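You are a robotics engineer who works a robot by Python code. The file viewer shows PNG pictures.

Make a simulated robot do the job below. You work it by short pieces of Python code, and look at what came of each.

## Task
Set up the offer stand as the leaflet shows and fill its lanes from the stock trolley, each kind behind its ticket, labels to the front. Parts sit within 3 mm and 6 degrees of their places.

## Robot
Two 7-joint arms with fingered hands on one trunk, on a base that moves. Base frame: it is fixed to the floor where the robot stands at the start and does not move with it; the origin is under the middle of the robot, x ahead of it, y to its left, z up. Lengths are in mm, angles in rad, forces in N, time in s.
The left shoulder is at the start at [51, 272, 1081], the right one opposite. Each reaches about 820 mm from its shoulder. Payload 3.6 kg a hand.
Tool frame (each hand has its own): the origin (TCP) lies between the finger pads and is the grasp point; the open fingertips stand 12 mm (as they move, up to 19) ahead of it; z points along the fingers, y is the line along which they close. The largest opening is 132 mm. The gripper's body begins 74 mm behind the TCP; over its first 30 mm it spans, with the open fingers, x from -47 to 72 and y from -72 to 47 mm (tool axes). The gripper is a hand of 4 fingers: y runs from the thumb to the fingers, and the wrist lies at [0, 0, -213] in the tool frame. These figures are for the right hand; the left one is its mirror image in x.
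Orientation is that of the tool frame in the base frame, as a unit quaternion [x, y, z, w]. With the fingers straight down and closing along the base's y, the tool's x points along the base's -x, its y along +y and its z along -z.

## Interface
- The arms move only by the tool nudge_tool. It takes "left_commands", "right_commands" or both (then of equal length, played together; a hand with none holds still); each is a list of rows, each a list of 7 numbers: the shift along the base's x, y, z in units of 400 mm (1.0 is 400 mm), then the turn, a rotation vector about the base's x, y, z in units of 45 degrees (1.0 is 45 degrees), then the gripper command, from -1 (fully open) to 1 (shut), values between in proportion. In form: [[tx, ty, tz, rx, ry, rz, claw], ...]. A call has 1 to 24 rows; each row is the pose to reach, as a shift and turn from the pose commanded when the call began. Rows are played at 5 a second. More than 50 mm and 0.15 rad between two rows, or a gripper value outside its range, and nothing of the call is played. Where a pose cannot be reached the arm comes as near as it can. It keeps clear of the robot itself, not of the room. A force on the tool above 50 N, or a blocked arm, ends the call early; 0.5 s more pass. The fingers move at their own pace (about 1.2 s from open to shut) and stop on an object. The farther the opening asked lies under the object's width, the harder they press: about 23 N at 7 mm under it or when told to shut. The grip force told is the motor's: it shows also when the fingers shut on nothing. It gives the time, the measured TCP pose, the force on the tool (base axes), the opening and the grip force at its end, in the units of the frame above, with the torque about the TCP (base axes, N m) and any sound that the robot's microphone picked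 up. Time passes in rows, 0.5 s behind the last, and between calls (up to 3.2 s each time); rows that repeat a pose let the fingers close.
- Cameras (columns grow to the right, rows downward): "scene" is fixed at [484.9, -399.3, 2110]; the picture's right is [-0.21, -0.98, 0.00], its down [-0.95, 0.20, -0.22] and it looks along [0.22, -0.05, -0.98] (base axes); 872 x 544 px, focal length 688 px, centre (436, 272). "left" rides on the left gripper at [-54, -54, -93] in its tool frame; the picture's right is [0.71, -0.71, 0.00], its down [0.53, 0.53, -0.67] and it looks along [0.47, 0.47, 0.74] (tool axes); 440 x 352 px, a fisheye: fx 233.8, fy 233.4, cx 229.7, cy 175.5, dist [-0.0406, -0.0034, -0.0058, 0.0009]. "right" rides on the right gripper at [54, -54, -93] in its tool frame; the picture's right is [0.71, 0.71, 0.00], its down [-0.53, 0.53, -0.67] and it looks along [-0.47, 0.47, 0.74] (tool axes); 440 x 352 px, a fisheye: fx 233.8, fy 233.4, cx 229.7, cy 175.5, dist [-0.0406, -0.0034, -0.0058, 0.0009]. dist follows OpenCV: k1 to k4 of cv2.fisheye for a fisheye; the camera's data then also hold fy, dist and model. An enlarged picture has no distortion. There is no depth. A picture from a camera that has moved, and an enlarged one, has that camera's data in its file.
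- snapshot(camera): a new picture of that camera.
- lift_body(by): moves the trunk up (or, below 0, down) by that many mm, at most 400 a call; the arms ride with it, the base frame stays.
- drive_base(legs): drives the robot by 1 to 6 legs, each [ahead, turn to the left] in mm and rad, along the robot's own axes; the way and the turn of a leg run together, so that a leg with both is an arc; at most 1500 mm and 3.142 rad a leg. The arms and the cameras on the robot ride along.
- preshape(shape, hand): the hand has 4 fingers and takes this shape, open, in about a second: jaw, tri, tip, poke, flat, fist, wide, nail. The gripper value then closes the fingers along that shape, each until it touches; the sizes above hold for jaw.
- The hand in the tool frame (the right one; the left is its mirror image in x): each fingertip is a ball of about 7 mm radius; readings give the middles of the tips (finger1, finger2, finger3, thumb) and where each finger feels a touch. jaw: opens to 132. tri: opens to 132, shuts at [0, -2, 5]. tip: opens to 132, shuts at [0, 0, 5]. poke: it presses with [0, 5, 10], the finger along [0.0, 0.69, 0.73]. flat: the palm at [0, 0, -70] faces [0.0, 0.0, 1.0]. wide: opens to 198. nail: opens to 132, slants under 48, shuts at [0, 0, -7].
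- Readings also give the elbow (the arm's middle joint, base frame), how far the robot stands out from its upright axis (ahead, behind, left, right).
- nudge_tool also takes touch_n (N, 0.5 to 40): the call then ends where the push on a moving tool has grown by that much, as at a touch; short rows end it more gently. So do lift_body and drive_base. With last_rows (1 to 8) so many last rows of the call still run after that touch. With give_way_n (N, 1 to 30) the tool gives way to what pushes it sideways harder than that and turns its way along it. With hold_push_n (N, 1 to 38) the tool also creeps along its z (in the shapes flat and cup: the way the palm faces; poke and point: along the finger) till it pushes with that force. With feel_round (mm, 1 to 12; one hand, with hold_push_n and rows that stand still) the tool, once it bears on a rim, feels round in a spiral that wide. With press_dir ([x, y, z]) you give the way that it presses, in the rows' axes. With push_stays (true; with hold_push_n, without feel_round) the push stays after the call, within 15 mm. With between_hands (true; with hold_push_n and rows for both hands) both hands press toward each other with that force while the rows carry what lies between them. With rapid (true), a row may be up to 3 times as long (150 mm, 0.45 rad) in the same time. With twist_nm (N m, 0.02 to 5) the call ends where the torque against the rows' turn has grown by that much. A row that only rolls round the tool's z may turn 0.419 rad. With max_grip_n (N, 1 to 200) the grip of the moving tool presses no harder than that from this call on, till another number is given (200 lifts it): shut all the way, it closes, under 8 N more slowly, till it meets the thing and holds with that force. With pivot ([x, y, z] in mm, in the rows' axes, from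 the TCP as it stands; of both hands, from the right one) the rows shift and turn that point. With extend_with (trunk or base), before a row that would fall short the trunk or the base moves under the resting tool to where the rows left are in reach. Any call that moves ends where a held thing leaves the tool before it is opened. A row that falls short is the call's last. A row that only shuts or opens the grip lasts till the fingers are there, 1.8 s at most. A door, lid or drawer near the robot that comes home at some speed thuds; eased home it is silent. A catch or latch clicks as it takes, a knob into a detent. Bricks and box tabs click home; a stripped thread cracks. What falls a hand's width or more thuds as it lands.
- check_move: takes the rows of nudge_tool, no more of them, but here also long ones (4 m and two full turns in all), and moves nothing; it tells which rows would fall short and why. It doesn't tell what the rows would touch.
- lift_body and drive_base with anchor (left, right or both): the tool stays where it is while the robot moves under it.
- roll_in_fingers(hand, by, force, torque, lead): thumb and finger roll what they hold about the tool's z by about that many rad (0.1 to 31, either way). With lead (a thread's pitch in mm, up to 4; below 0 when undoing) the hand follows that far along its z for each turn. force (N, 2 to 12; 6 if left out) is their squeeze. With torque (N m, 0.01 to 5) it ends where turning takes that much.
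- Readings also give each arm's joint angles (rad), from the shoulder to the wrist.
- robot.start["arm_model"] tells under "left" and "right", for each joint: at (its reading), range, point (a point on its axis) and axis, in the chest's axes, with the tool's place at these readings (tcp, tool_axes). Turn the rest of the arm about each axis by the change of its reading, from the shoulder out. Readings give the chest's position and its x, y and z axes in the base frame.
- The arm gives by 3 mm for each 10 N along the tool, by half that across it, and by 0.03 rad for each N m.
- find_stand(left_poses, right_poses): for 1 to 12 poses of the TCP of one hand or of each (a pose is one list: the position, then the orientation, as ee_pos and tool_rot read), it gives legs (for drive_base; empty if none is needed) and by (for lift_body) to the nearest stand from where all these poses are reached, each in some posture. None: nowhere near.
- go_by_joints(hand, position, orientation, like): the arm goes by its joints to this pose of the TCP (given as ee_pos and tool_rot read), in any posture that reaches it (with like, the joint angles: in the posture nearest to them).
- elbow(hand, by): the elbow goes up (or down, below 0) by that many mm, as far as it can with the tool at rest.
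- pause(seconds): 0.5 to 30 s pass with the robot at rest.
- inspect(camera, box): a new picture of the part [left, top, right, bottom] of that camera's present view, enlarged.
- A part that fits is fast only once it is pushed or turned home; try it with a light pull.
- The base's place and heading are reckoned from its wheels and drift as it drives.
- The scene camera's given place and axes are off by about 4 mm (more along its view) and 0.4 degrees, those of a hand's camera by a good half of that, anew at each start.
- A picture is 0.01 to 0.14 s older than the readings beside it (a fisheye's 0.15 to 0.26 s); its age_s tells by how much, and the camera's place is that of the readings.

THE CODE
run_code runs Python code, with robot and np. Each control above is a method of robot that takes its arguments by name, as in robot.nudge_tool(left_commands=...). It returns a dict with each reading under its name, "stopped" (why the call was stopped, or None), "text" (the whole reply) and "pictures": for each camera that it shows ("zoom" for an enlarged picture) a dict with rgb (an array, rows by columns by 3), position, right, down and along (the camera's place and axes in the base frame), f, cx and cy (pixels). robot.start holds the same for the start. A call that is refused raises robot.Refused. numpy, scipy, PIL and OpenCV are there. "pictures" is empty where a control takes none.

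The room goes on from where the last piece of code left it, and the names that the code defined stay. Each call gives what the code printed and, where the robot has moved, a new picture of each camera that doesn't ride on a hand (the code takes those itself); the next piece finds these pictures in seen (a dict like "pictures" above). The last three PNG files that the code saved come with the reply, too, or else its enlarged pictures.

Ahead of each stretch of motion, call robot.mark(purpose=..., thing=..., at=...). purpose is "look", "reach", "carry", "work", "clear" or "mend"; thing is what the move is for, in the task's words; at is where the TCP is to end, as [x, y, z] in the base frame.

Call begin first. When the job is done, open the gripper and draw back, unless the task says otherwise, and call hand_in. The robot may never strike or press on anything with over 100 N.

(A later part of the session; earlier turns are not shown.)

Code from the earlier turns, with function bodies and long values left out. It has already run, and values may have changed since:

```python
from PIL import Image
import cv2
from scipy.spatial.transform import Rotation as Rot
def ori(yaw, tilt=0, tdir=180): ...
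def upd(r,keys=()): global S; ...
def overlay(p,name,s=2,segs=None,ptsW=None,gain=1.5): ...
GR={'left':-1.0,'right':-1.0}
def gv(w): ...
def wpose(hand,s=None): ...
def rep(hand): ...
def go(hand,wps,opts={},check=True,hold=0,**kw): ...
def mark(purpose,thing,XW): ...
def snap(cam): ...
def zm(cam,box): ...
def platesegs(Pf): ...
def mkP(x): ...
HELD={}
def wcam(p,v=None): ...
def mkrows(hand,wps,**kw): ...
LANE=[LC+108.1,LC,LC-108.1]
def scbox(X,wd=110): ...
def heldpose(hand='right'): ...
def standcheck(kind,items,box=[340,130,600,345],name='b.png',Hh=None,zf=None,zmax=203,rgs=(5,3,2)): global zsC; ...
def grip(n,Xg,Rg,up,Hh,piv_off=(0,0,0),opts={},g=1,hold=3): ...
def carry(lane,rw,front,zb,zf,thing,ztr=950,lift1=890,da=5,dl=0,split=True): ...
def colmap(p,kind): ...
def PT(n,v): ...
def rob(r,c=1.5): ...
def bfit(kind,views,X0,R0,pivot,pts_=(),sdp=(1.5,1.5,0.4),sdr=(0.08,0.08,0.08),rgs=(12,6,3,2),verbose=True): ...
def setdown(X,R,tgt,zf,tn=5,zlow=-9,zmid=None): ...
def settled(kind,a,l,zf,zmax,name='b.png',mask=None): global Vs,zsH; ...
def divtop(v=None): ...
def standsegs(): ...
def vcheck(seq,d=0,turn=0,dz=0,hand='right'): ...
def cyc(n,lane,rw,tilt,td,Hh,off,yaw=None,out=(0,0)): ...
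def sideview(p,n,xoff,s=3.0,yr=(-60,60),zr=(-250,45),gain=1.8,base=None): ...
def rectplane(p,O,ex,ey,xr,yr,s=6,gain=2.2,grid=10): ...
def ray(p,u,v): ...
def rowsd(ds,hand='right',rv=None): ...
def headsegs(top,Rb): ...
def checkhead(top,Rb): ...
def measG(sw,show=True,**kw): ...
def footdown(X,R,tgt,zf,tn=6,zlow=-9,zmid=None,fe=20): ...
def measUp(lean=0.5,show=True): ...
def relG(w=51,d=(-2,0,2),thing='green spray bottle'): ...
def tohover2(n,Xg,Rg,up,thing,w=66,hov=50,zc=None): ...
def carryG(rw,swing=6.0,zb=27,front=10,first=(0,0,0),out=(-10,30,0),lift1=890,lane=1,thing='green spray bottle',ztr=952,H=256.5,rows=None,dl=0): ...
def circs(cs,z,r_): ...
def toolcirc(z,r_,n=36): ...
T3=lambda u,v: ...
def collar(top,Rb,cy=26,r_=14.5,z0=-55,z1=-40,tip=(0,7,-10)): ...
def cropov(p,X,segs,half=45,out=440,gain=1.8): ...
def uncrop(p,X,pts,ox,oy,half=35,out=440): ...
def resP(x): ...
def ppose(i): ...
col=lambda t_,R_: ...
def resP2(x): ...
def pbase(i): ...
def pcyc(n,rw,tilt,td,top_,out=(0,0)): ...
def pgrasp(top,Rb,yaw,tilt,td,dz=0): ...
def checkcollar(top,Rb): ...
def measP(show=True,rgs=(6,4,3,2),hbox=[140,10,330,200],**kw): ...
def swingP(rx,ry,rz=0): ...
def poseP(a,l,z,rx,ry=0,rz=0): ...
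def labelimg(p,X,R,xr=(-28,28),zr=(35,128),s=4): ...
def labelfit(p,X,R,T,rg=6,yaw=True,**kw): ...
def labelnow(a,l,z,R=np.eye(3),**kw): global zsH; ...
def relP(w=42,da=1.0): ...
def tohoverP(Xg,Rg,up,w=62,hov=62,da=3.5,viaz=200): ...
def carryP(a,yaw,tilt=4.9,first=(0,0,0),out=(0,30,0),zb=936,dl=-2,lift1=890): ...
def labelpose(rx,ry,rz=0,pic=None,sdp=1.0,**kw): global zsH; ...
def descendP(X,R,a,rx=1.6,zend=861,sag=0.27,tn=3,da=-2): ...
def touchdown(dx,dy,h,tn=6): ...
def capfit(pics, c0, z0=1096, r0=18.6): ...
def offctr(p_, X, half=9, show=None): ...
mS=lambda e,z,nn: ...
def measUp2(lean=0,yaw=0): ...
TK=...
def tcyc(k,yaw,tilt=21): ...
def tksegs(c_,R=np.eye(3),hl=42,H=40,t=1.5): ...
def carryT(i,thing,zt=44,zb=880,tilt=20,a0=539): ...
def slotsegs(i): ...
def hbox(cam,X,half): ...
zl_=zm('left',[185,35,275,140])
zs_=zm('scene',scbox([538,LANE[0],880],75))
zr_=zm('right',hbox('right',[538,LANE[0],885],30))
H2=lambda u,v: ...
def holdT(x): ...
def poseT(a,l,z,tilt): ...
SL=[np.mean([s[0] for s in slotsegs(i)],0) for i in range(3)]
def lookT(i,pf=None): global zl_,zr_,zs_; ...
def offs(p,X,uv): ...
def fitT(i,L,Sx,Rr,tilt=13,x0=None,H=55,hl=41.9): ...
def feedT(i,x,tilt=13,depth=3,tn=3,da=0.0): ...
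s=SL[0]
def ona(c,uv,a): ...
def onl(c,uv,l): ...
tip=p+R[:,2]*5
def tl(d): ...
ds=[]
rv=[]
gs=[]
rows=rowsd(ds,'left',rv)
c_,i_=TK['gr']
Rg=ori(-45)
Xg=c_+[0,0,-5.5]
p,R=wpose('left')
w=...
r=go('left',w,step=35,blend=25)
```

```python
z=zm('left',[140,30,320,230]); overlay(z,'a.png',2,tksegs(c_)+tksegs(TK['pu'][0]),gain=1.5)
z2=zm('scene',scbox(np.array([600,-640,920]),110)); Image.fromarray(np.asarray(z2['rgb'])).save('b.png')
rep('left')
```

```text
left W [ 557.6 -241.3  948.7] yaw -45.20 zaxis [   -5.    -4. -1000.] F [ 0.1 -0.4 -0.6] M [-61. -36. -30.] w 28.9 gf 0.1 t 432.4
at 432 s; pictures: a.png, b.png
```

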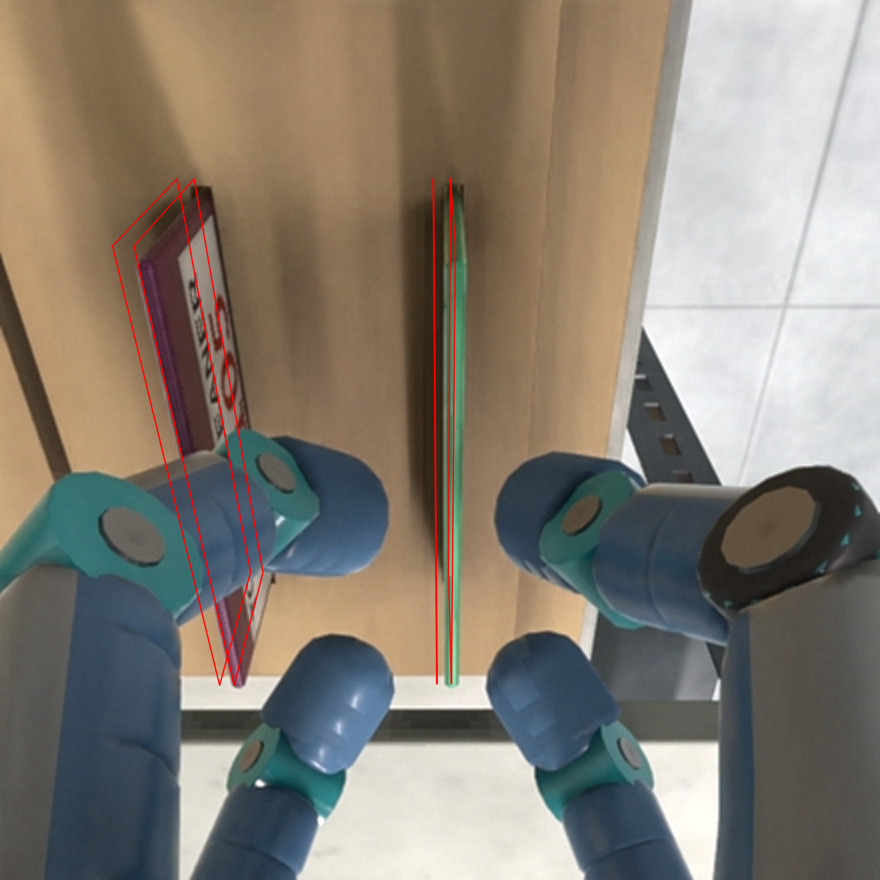

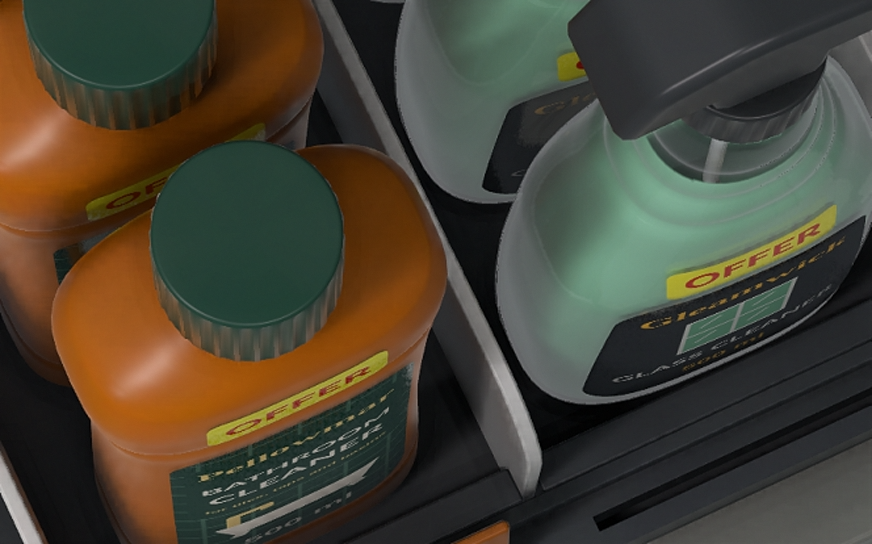

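```python
ds=[[-0.8,0,-8],[-1.4,0,-20],[-1.5,0,-31],[-1.5,0,-37.8]]
rows=rowsd(ds,'left')
r=upd(robot.nudge_tool(left_commands=rows)); rep('left')
r=upd(robot.nudge_tool(left_commands=[[0,0,0,0,0,0,1.0]]*4,max_grip_n=7)); GR['left']=1.0; rep('left')
```

```text
left W [ 557.4 -242.5  910. ] yaw -45.20 zaxis [   -5.    -1. -1000.] F [0.1 0.2 0.1] M [ -2. -10. -20.] w 28.9 gf 0.1 t 433.5
left W [ 557.3 -242.4  910.3] yaw -45.09 zaxis [   -7.    -1. -1000.] F [-0.1 -0.7 -0.3] M [15. 17. 10.] w 6.5 gf 7.1 t 435.7
   left_mean force: [-0.1, -0.1, 0.18]
   left_touch: [[-5.9, -2.5, 4.0], [3.1, 5.9, 4.6], [4.3, 2.2, 5.5], [-1.9, -3.4, 4.3]]
   right_mean force: [-0.03, -0.11, 0.13]
at 436 s; pictures: scene
```

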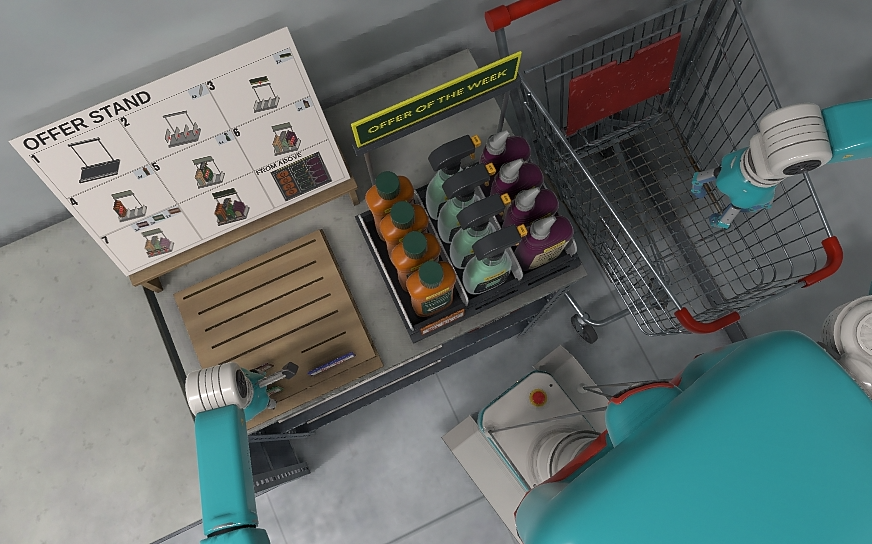

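```python
z=zm('left',[140,10,320,210]); overlay(z,'a.png',2,tksegs(c_+[-1.5,0,0]),gain=1.5)
p,R=wpose('left'); print(p, R[:,2])
```

```text
[ 557.3 -242.4  910.3] [-0. -0. -1.]
at 436 s; pictures: a.png
```

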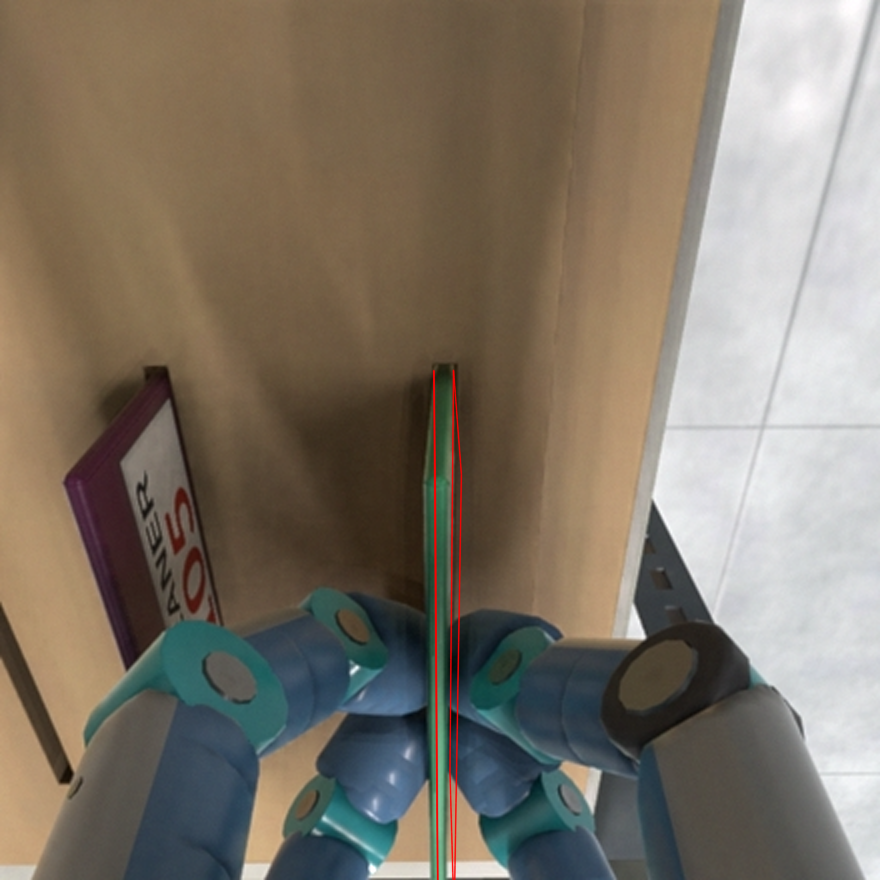

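```python
def carryT2(i,thing,c_,dz=5.0,tilt=13):
    p,R=wpose('left'); s=SL[i]
    holdT(np.r_[p[0]-0.2,c_[1],c_[2]-55,0,0,np.pi/2]); 
    T,Rs=poseT(s[0]-0.3-dz*np.tan(np.radians(tilt)),s[1],s[2]+dz,tilt)
    mark('carry',thing,[540,LANE[i],906])
    w=[(p+[0,0,14],R),(p+[0,0,58],R),(np.array([min(p[0]-20,520),max(p[1]-70,-440),985]),ori(-45,7,180)),(np.array([503,-500,978]),Rs),(T+[-22,40,42],Rs),(T+[-5,3,14],Rs),(T,Rs)]
    n=len(mkrows('left',w,step=38,blend=18)); print(n,T)
    return go('left',w,step=38,blend=18)
r=carryT2(1,'green ticket',c_)
```

```text
16 [ 528.8 -697.8  920. ]
left W [ 528.  -696.7  921.3] yaw -43.96 zaxis [ 223.   -5. -975.] F [0.2 0.6 0.3] M [-10.   2.  30.] w 6.9 gf 7.3 t 439.4
   left_touch: [[-5.8, -2.9, 3.7], [2.6, 5.9, 3.4], [4.2, 1.3, 4.6], [-2.0, -3.3, 4.7]]
at 439 s; pictures: scene
```

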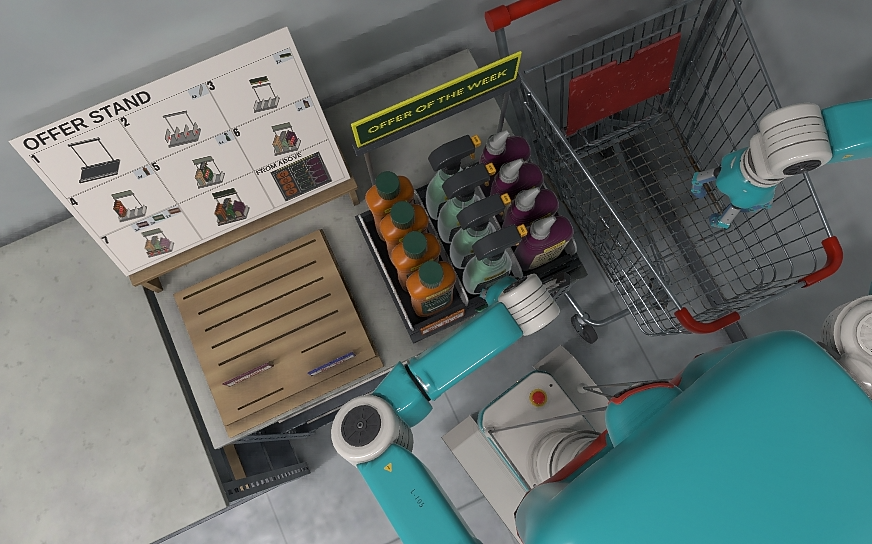

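```python
X,R=heldpose('left'); print(X-SL[1], Rot.from_matrix(R).as_euler('xyz',degrees=True), HELD['left'][0])
lookT(1, mkP(np.r_[X,Rot.from_matrix(R).as_euler('xyz'),55,41.9,3]))
```

```text
[-2.1  0.8  6.4] [-13.3   0.4  90.4] [ 0.1  0.3 49.6]
at 439 s; pictures: a.png, b.png, c.png
```

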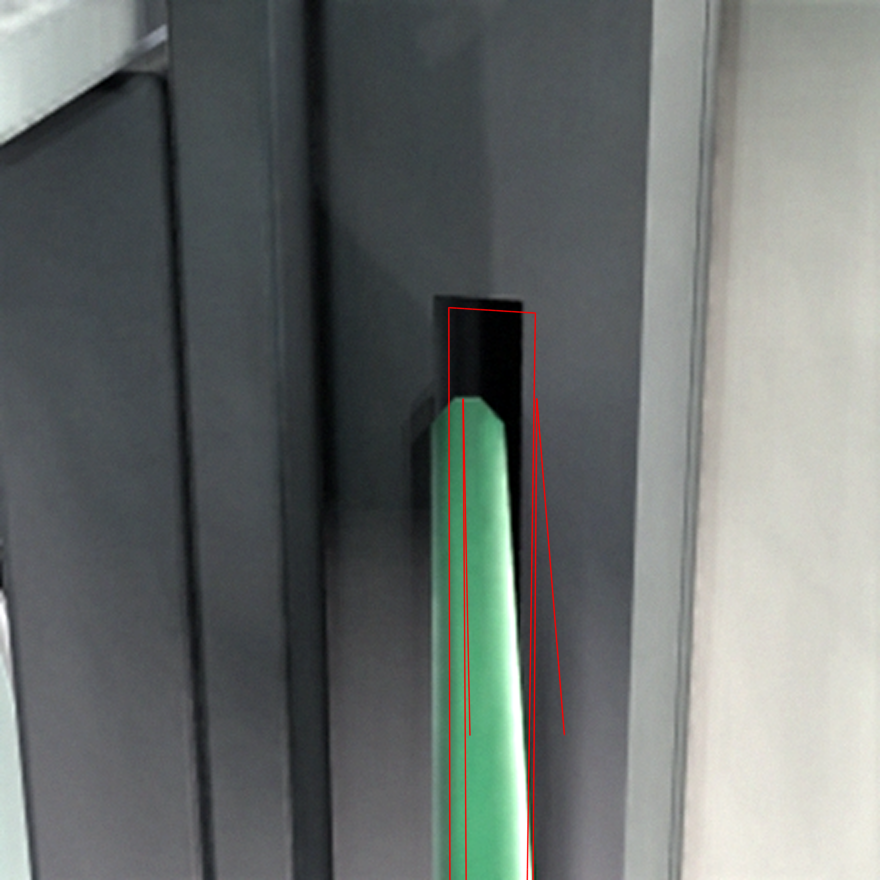

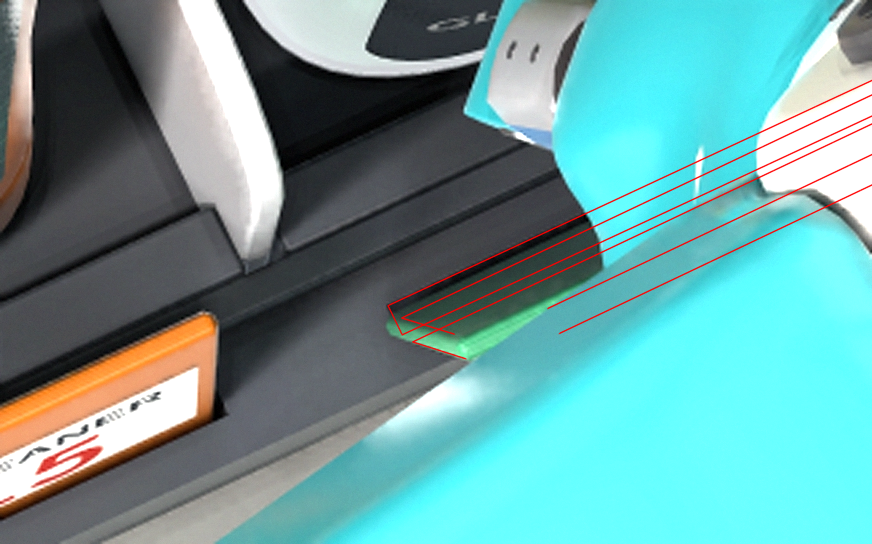

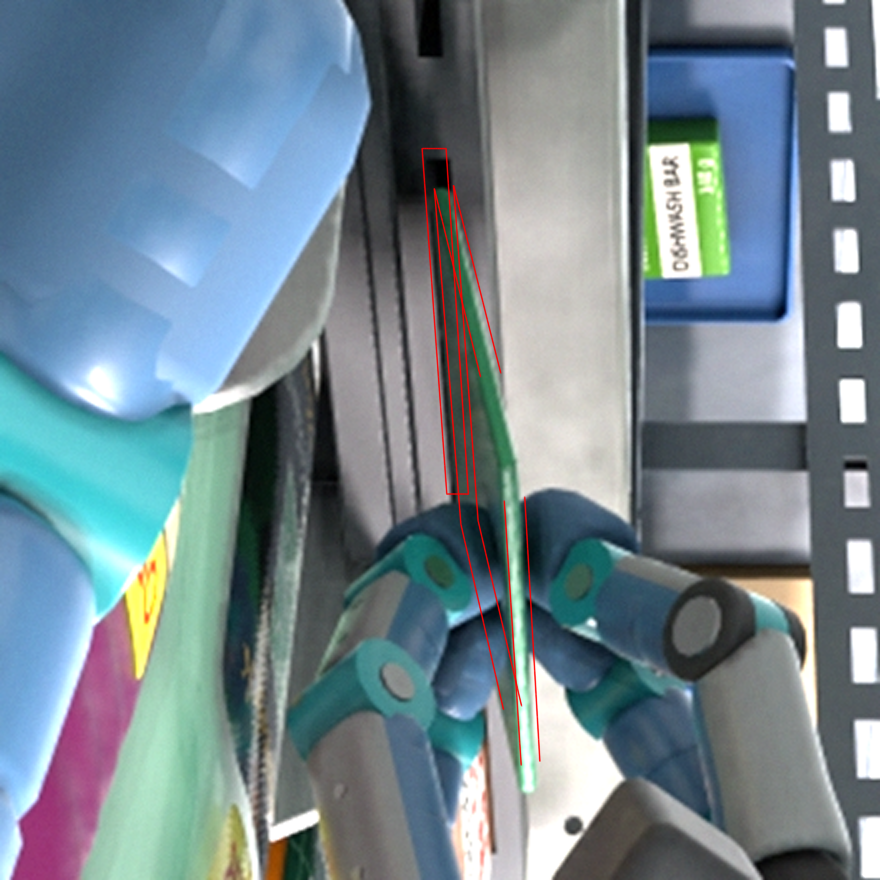

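```python
def crop2(p,box,s,name,gain=2.2,gam=0.8):
    im=np.asarray(p['rgb']).astype(float); im=np.clip(im*gain/255,0,1)**gam*255
    c=im[box[1]:box[3],box[0]:box[2]].astype(np.uint8); Image.fromarray(cv2.resize(c,None,fx=s,fy=s,interpolation=cv2.INTER_CUBIC)).save(name)
crop2(zs_,[360,280,520,380],5,'a.png'); crop2(zr_,[195,60,255,120],12,'b.png')
xT,PTk=fitT(1,dict(slot=(479,298),rb=(468,397)),dict(lbb=(388,323),lt=(465,349)),dict(slot=(438,158),rb=(441,189),rt=(508,462),lt=(528,790)))
overlay(zs_,'c.png',1,slotsegs(1)+platesegs(PTk),gain=2.2)
```

```text
plate [ 540.1 -695.1  870.3] rpy deg [-12.23, -0.15, 91.0] H,hl,T [55.1 42.4  3. ] rms 2.14 sd [0.1 0.1 0.4] [0.17, 0.17, 0.1] [0.3 0.1 0. ]
 bottom ends [ 540.9 -737.5  870.2] [ 539.4 -652.7  870.4] top mid [ 528.4 -695.5  924.2] 
 res [ 0.5  0.8 -1.8  0.6 -0.6  0.6  0.4  3.4 -0.   0.6  0.8  2.2 -2.  -0.6  1.4 -0.7 -1.3 -5.6 -2.  -0.1  5.4]
ends rel slot: right [-0.4  2.8  3.6] left [-1.9  2.   3.8]
at 439 s; pictures: a.png, b.png, c.png
```

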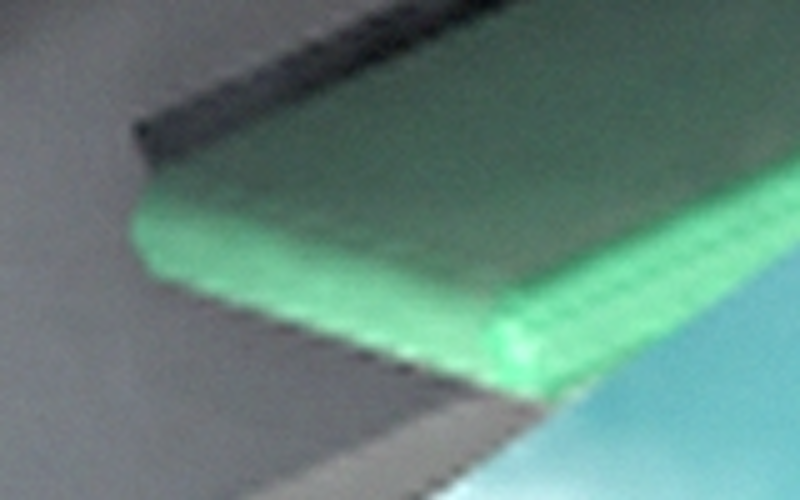

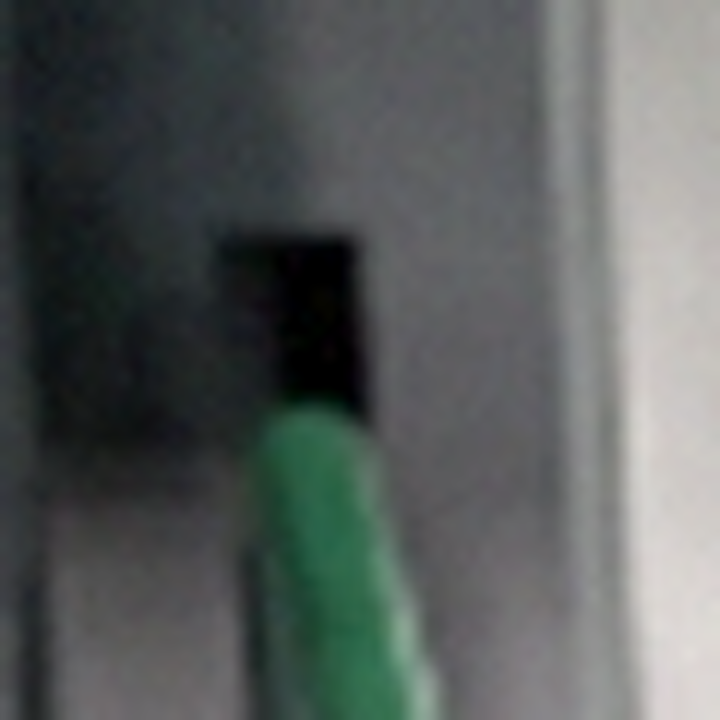

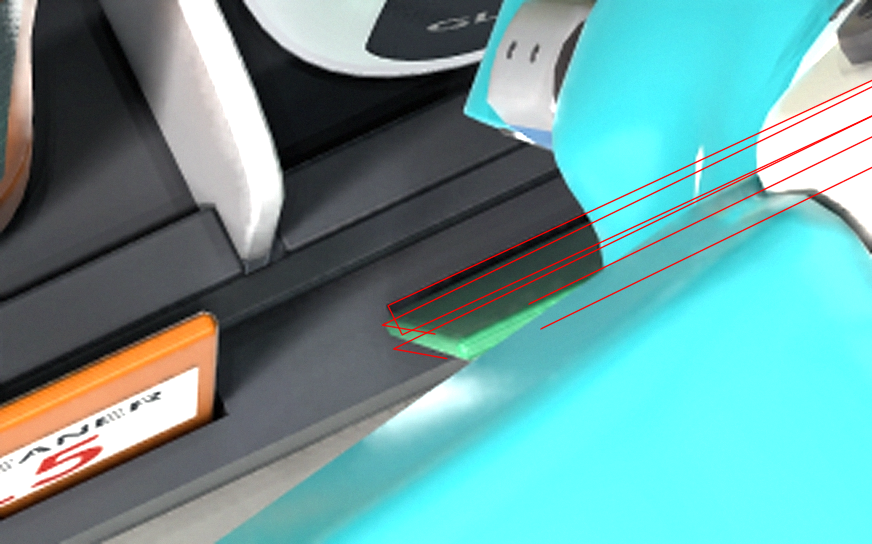

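```python
xT=np.r_[SL[1]+[-0.95,2.2,3.7],np.radians([-12.5,0,90.65]),55,41.9,3]
r=feedT(1,xT,tilt=12.5); print(r['stopped'])
```

```text
STOPPED: stopped in row 7 (left hand): the force on the tool changed by as much as was asked; the commanded pose now lies on the row's line, as far along as the tool got
left W [ 528.5 -698.2  914.6] yaw -44.58 zaxis [ 222.   -8. -975.] F [-0.3  0.8  1.6] M [ 19.  -5. -30.] w 7.0 gf 7.1 t 441.2
   left_touch: [[-6.2, -3.2, 3.8], [3.4, 6.2, 4.3], [4.2, 2.2, 5.2], [-0.6, -4.1, 4.7]]
[-0.4  0.6 -3. ]
stopped in row 7 (left hand): the force on the tool changed by as much as was asked; the commanded pose now lies on the row's line, as far along as the tool got
at 441 s; pictures: scene
```

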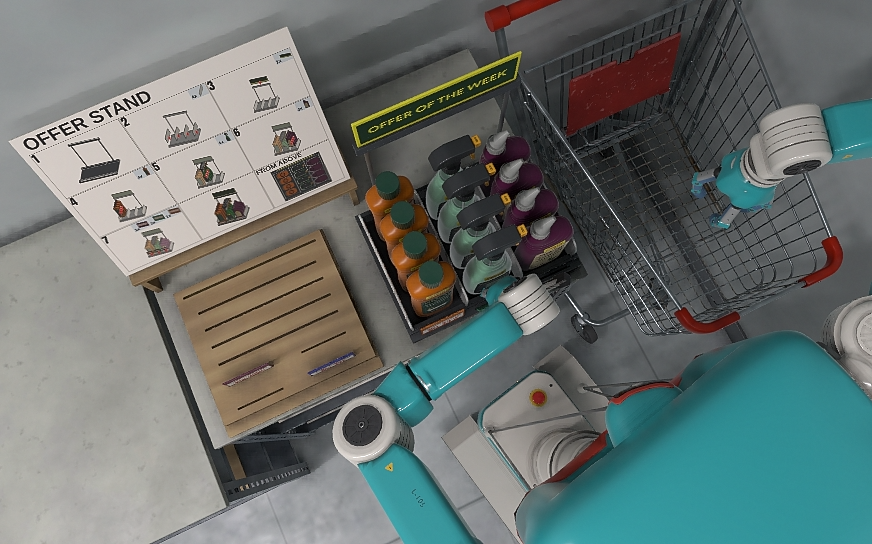

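```python
lookT(1)
```

```text
at 441 s; pictures: a.png, b.png, c.png
```

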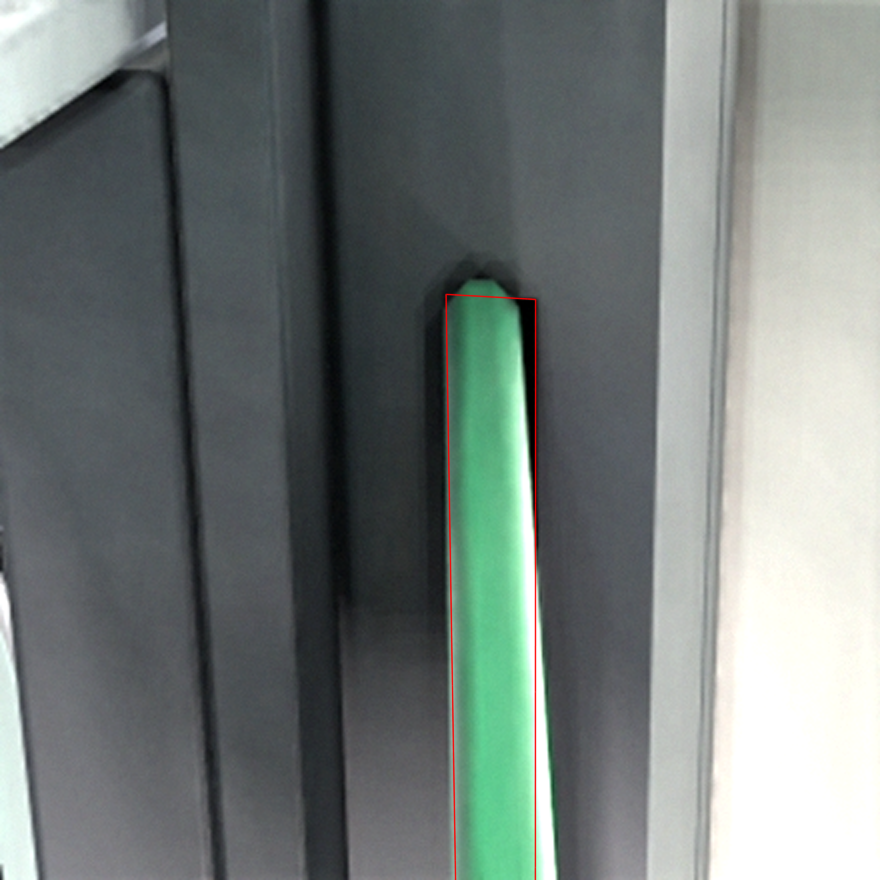

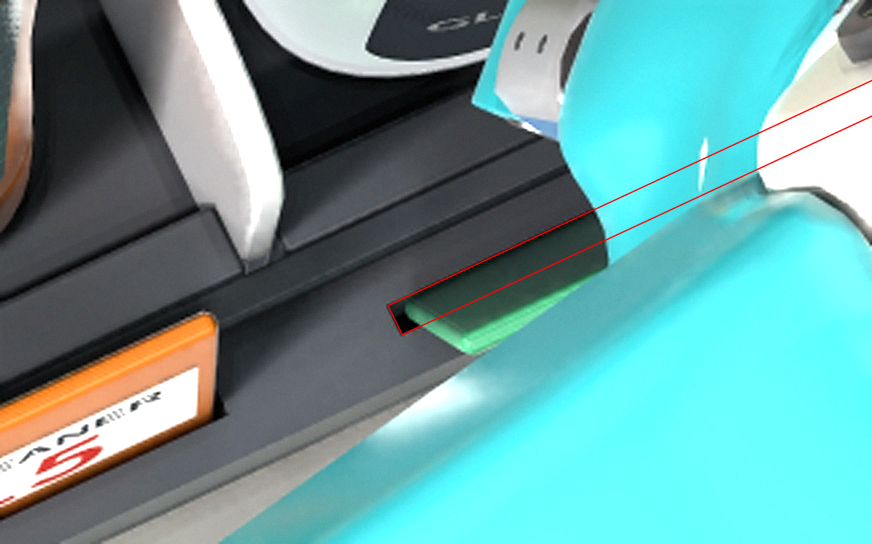

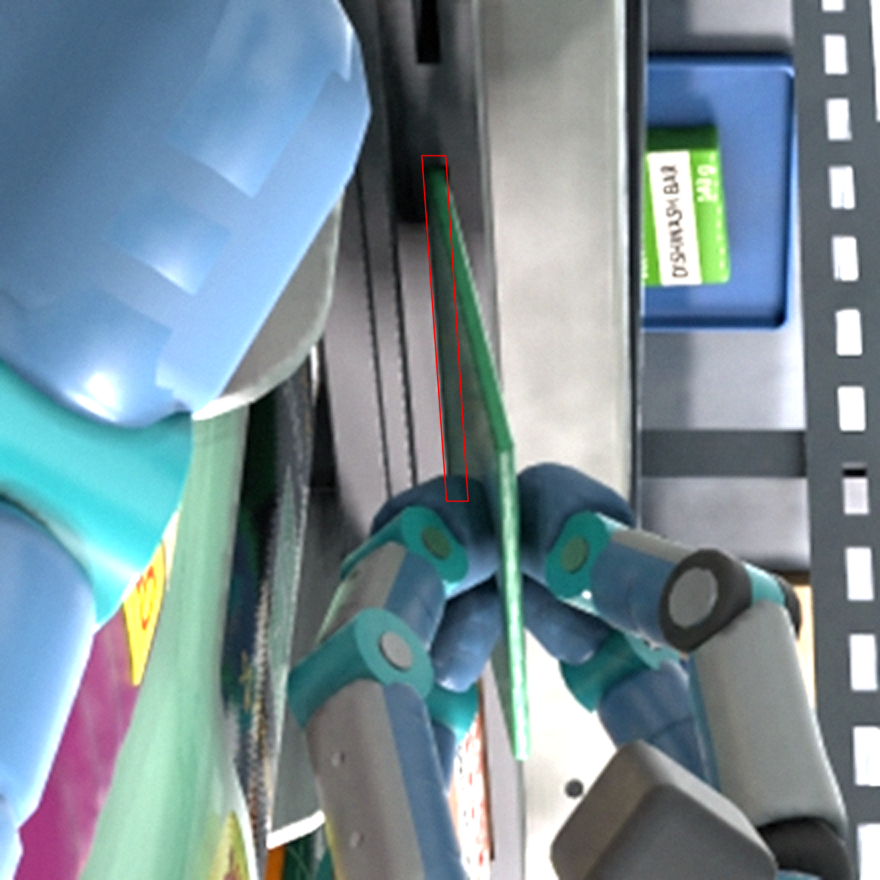

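```python
mark('work','green ticket into its slot',[540,LANE[1],906])
ds=[[0,0.7,0.7],[-0.1,1.5,0.6],[0.0,1.5,-0.4],[0.25,1.5,-1.5],[0.5,1.5,-2.5]]
r=upd(robot.nudge_tool(left_commands=rowsd(ds,'left'),touch_n=3)); rep('left'); print(r['stopped'])
```

```text
left W [ 528.7 -697.9  913. ] yaw -44.59 zaxis [ 221.   -7. -975.] F [-0.3 -1.4  0.7] M [-19.   5. -20.] w 7.0 gf 6.9 t 442.7
   left_touch: [[-6.0, -3.3, 4.2], [3.2, 6.4, 4.7], [4.0, 2.2, 4.7], [-1.9, -4.1, 4.2]]
None
at 443 s; pictures: scene
```

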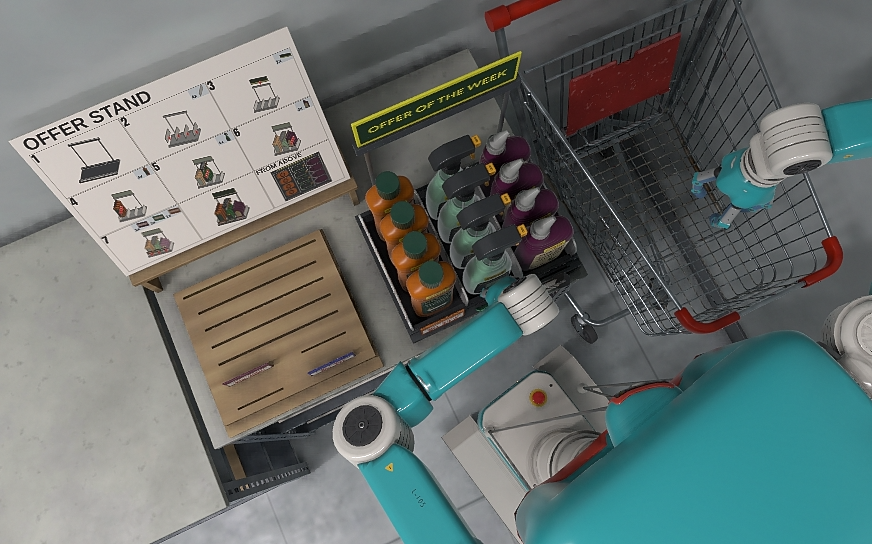

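```python
lookT(1)
```

```text
at 443 s; pictures: a.png, b.png, c.png
```

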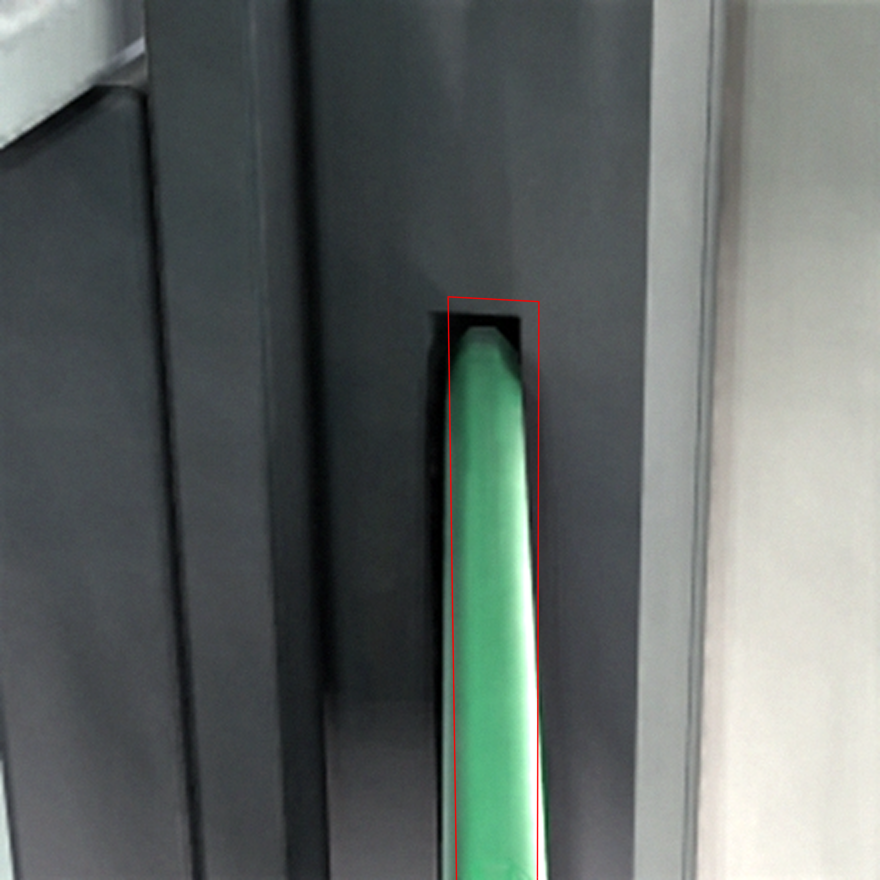

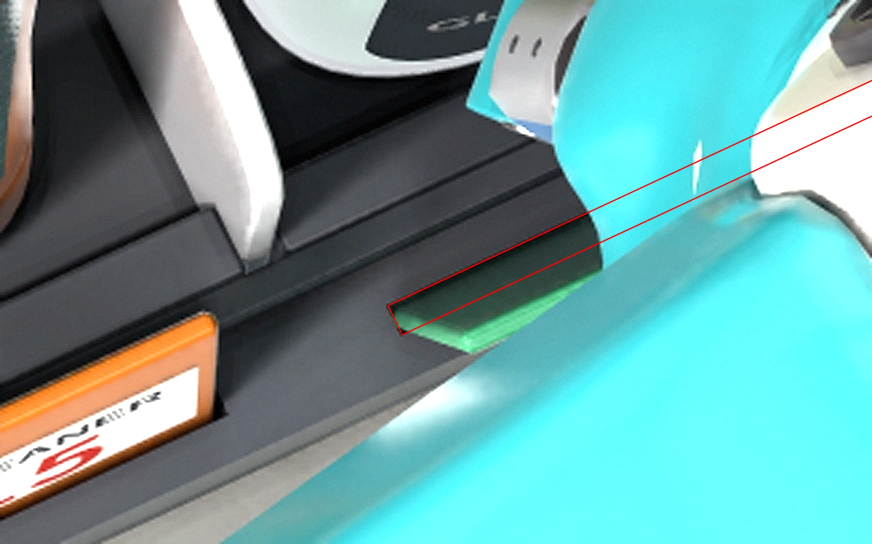

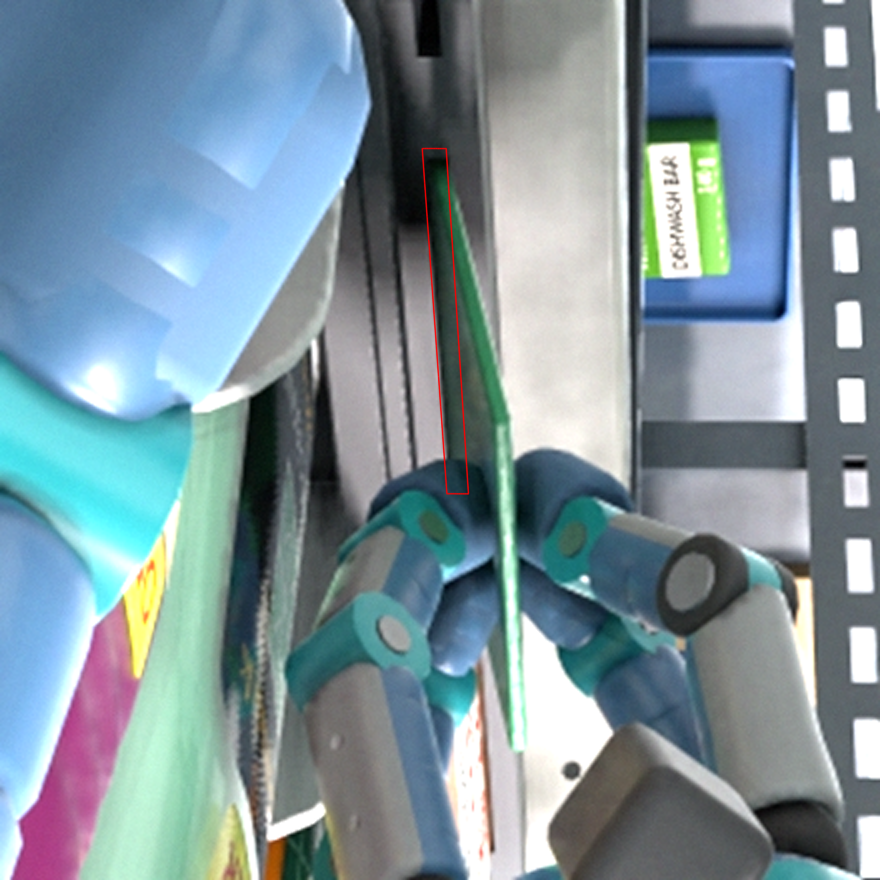

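```python
def seatT(A=10.0,dt=7.2,tn=11,dl=-0.3):
    fr=[0.2,0.4,0.6,0.76,0.88,0.96,1,1,1,1,1,1]; zz=[-0.1,-0.3,-0.7,-1.4,-2.4,-3.7,-5.2,-6.7,-8.2,-9.5,-10.8,-12]
    ds=[[A*f,dl*f,z] for f,z in zip(fr,zz)]; rv=[[0,-dt*f,0] for f in fr]
    r=upd(robot.nudge_tool(left_commands=rowsd(ds,'left',rv),touch_n=tn)); rep('left'); print(r['stopped']); return r
r=seatT()
```

```text
STOPPED: stopped in row 12 (left hand): the force on the tool changed by as much as was asked; the commanded pose now lies on the row's line, as far along as the tool got
left W [ 536.4 -698.4  905.8] yaw -43.50 zaxis [ 333.   -4. -943.] F [-4.4 -1.6  3.1] M [ -9. 167.  90.] w 6.1 gf 7.5 t 446.0
   left_touch: [[-6.9, -2.7, 3.1], [2.9, 6.9, 4.0], [6.9, 3.2, 11.7], [-2.4, -4.7, 6.6]]
stopped in row 12 (left hand): the force on the tool changed by as much as was asked; the commanded pose now lies on the row's line, as far along as the tool got
at 446 s; pictures: scene
```

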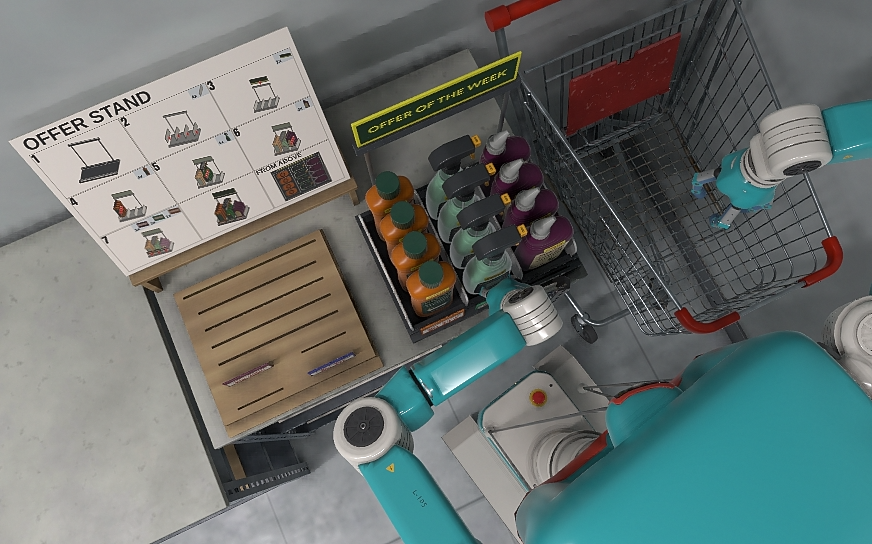

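```python
s=SL[1]; lookT(1, mkP(np.r_[s+[0,0,-10],0,0,np.pi/2,55,41.9,3]))
```

```text
at 446 s; pictures: a.png, b.png, c.png
```

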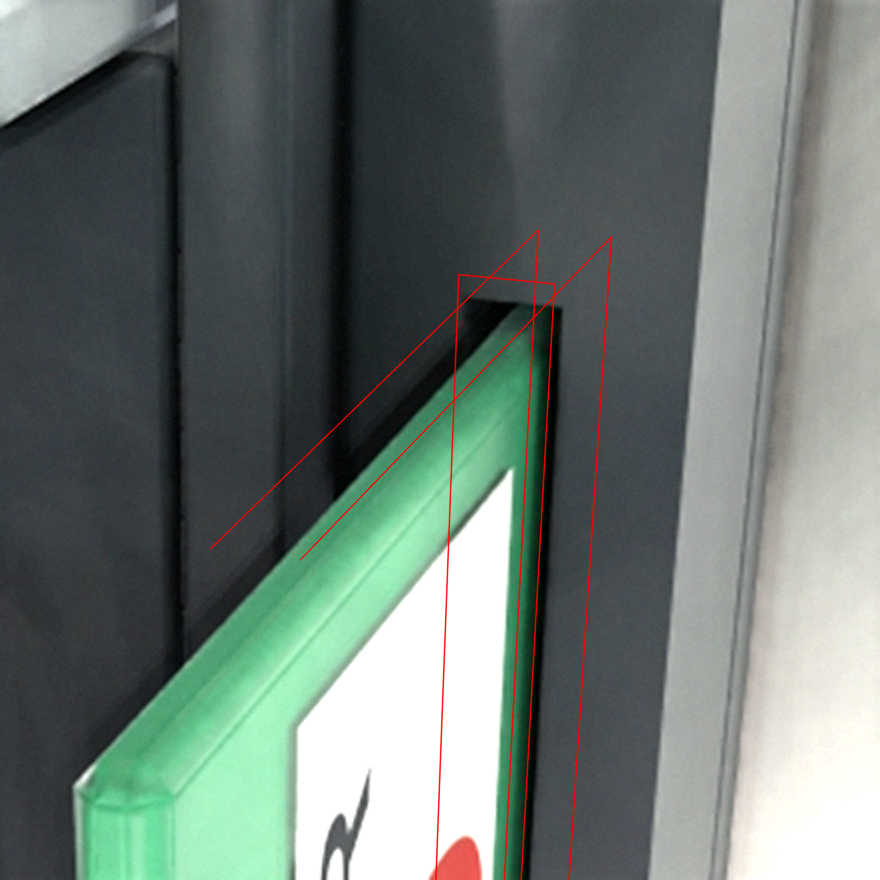

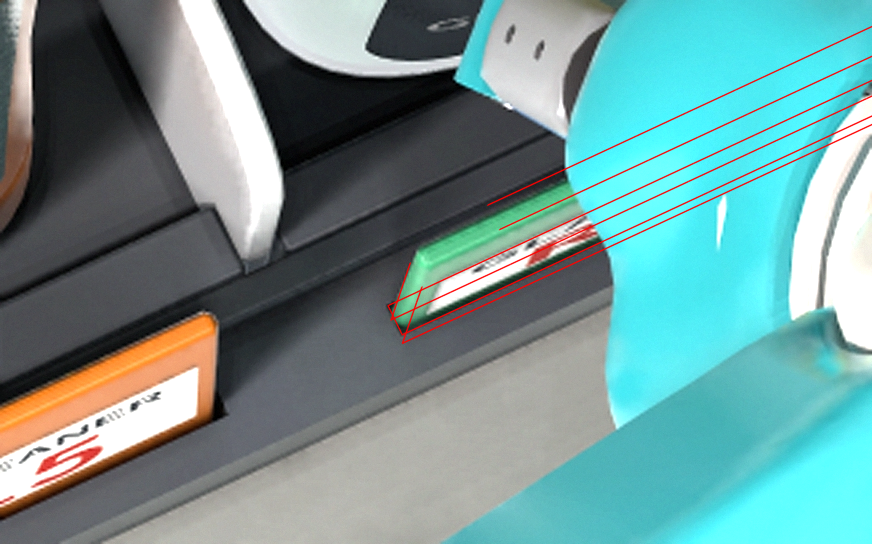

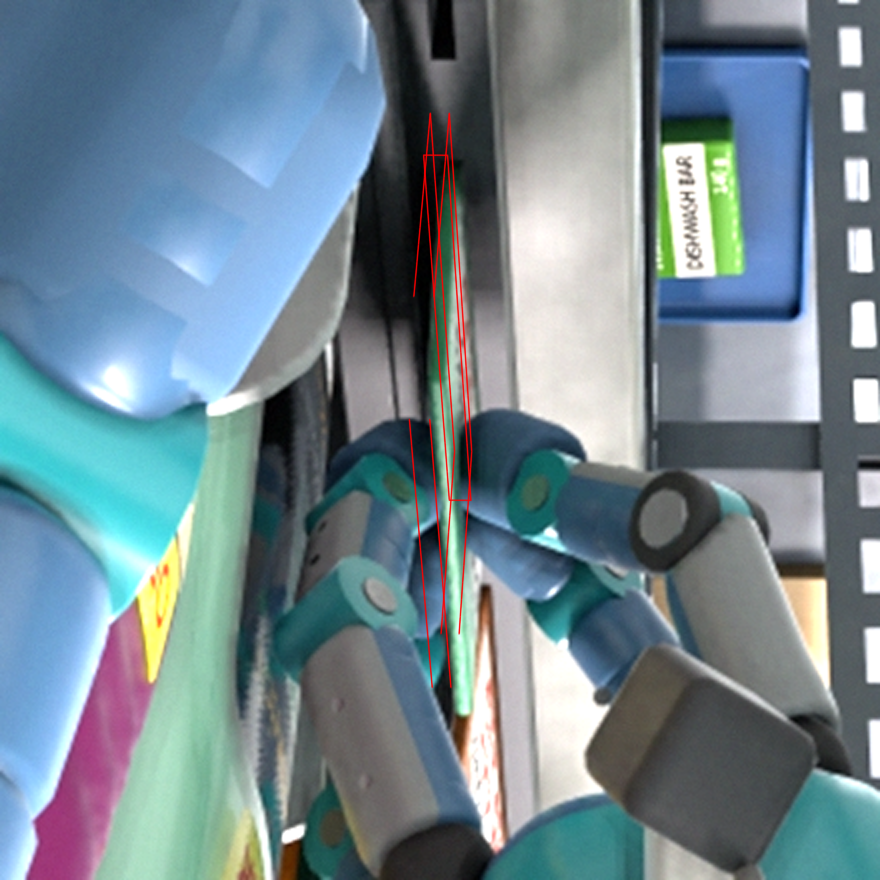

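```python
cR=wcam(zr_); oR=offs(zr_,s+[0,-42.8,0],H2(450,159)); print(oR)
print('R cam rt',onl(cR,H2(439,377)+oR,s[1]-42.3),'lt',onl(cR,H2(463,713)+oR,s[1]+41.5))
print('knuckle',onl(cR,H2(273,635)+oR,s[1]-26))
cL=wcam(zl_); oL=offs(zl_,s+[0,-42.8,0],H2(513,303))
print('L cam rt',onl(cL,H2(128,785)+oL,s[1]-42.3))
for nm,uv in (('label top right',(296,727)),('label bottom right',(513,465))): print(nm, ona(cL,H2(*uv)+oL,539.6))
z3=snap('left'); Image.fromarray(np.clip(np.asarray(z3['rgb'])*1.6,0,255).astype(np.uint8)).resize((880,704),Image.BICUBIC).save('c.png')
```

```text
[-7.5 -2.3]
R cam rt [ 540.2 -739.8  910.2] lt [ 540.6 -656.   910.1]
knuckle [ 562.3 -723.5  943.9]
L cam rt [ 539.1 -739.8  912.6]
label top right [ 539.6 -735.5  896.6]
label bottom right [ 539.6 -736.2  871.7]
at 446 s; pictures: c.png
```

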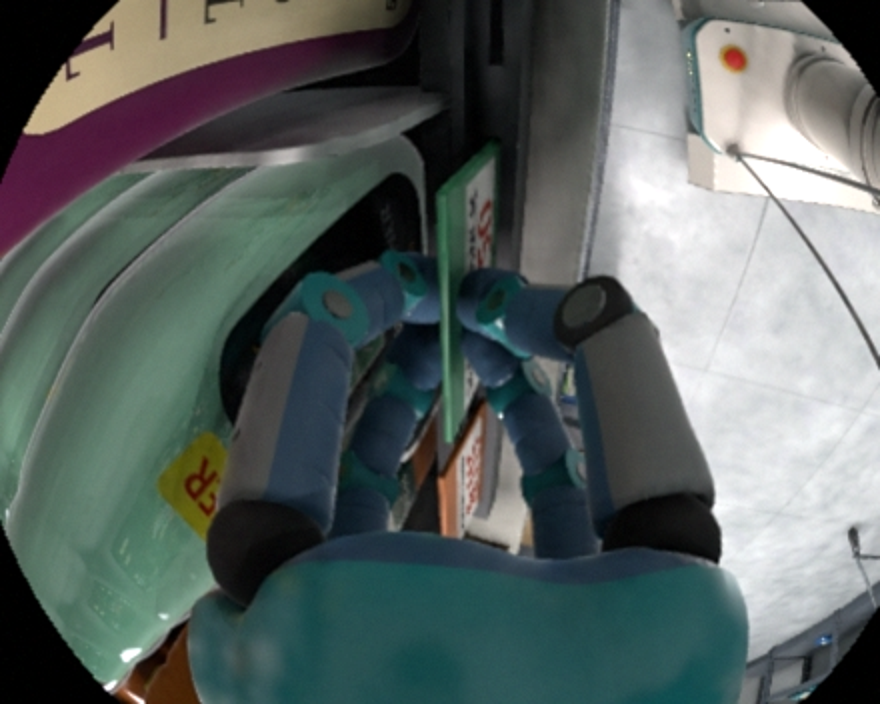

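```python
def releaseT(thing,dt=3.0,da=0.0):
    p,R=wpose('left'); tip=p+R[:,2]*5
    mark('clear',thing,[538,p[1],932])
    tl=lambda d: Rot.from_rotvec([0,-np.radians(d),0]).as_matrix()@R
    ds=[];rv=[];gs=[]
    for d,dz,w in [(0.4*dt,0.3,10),(0.9*dt,0.6,14),(dt,2.5,14),(dt,9,14),(dt,18,14),(dt,27,14)]:
        ds.append(tip+[da,0,dz]-tl(d)[:,2]*5-p); rv.append([0,-d,0]); gs.append(gv(w))
    rows=rowsd(ds,'left',rv)
    for q,g in zip(rows,gs): q[6]=g
    r=upd(robot.nudge_tool(left_commands=rows)); GR['left']=gs[-1]; rep('left'); print(r['stopped'])
releaseT('green ticket')
c_,i_=TK['pu']; Rg=ori(-45); Xg=c_+[-1.0,0,-5.5]
mark('reach','purple ticket',Xg)
w=[(np.array([520,-692,956]),ori(-45,21,180),gv(14)),(np.array([503,-620,978]),ori(-45,17,180),gv(14)),(np.array([503,-500,988]),ori(-45,12,180),gv(20)),(np.array([545,-380,992]),ori(-45,4,180),gv(28)),(Xg+[-5,-16,70],Rg,gv(28)),(Xg+[0,0,38],Rg,gv(28))]
print(len(mkrows('left',w,step=38,blend=25)))
r=go('left',w,step=38,blend=25)
```

```text
left W [ 538.8 -697.2  932.4] yaw -42.79 zaxis [ 388.   -4. -922.] F [ 0.4 -0.2  0.3] M [ 2. 10.  0.] w 13.0 gf 0.0 t 448.1
None
15
left W [ 602.  -243.5  946.5] yaw -45.09 zaxis [    4.    -0. -1000.] F [-0.4  0.1  0.4] M [-5. 22. 30.] w 26.9 gf 0.0 t 451.5
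at 452 s; pictures: scene
```

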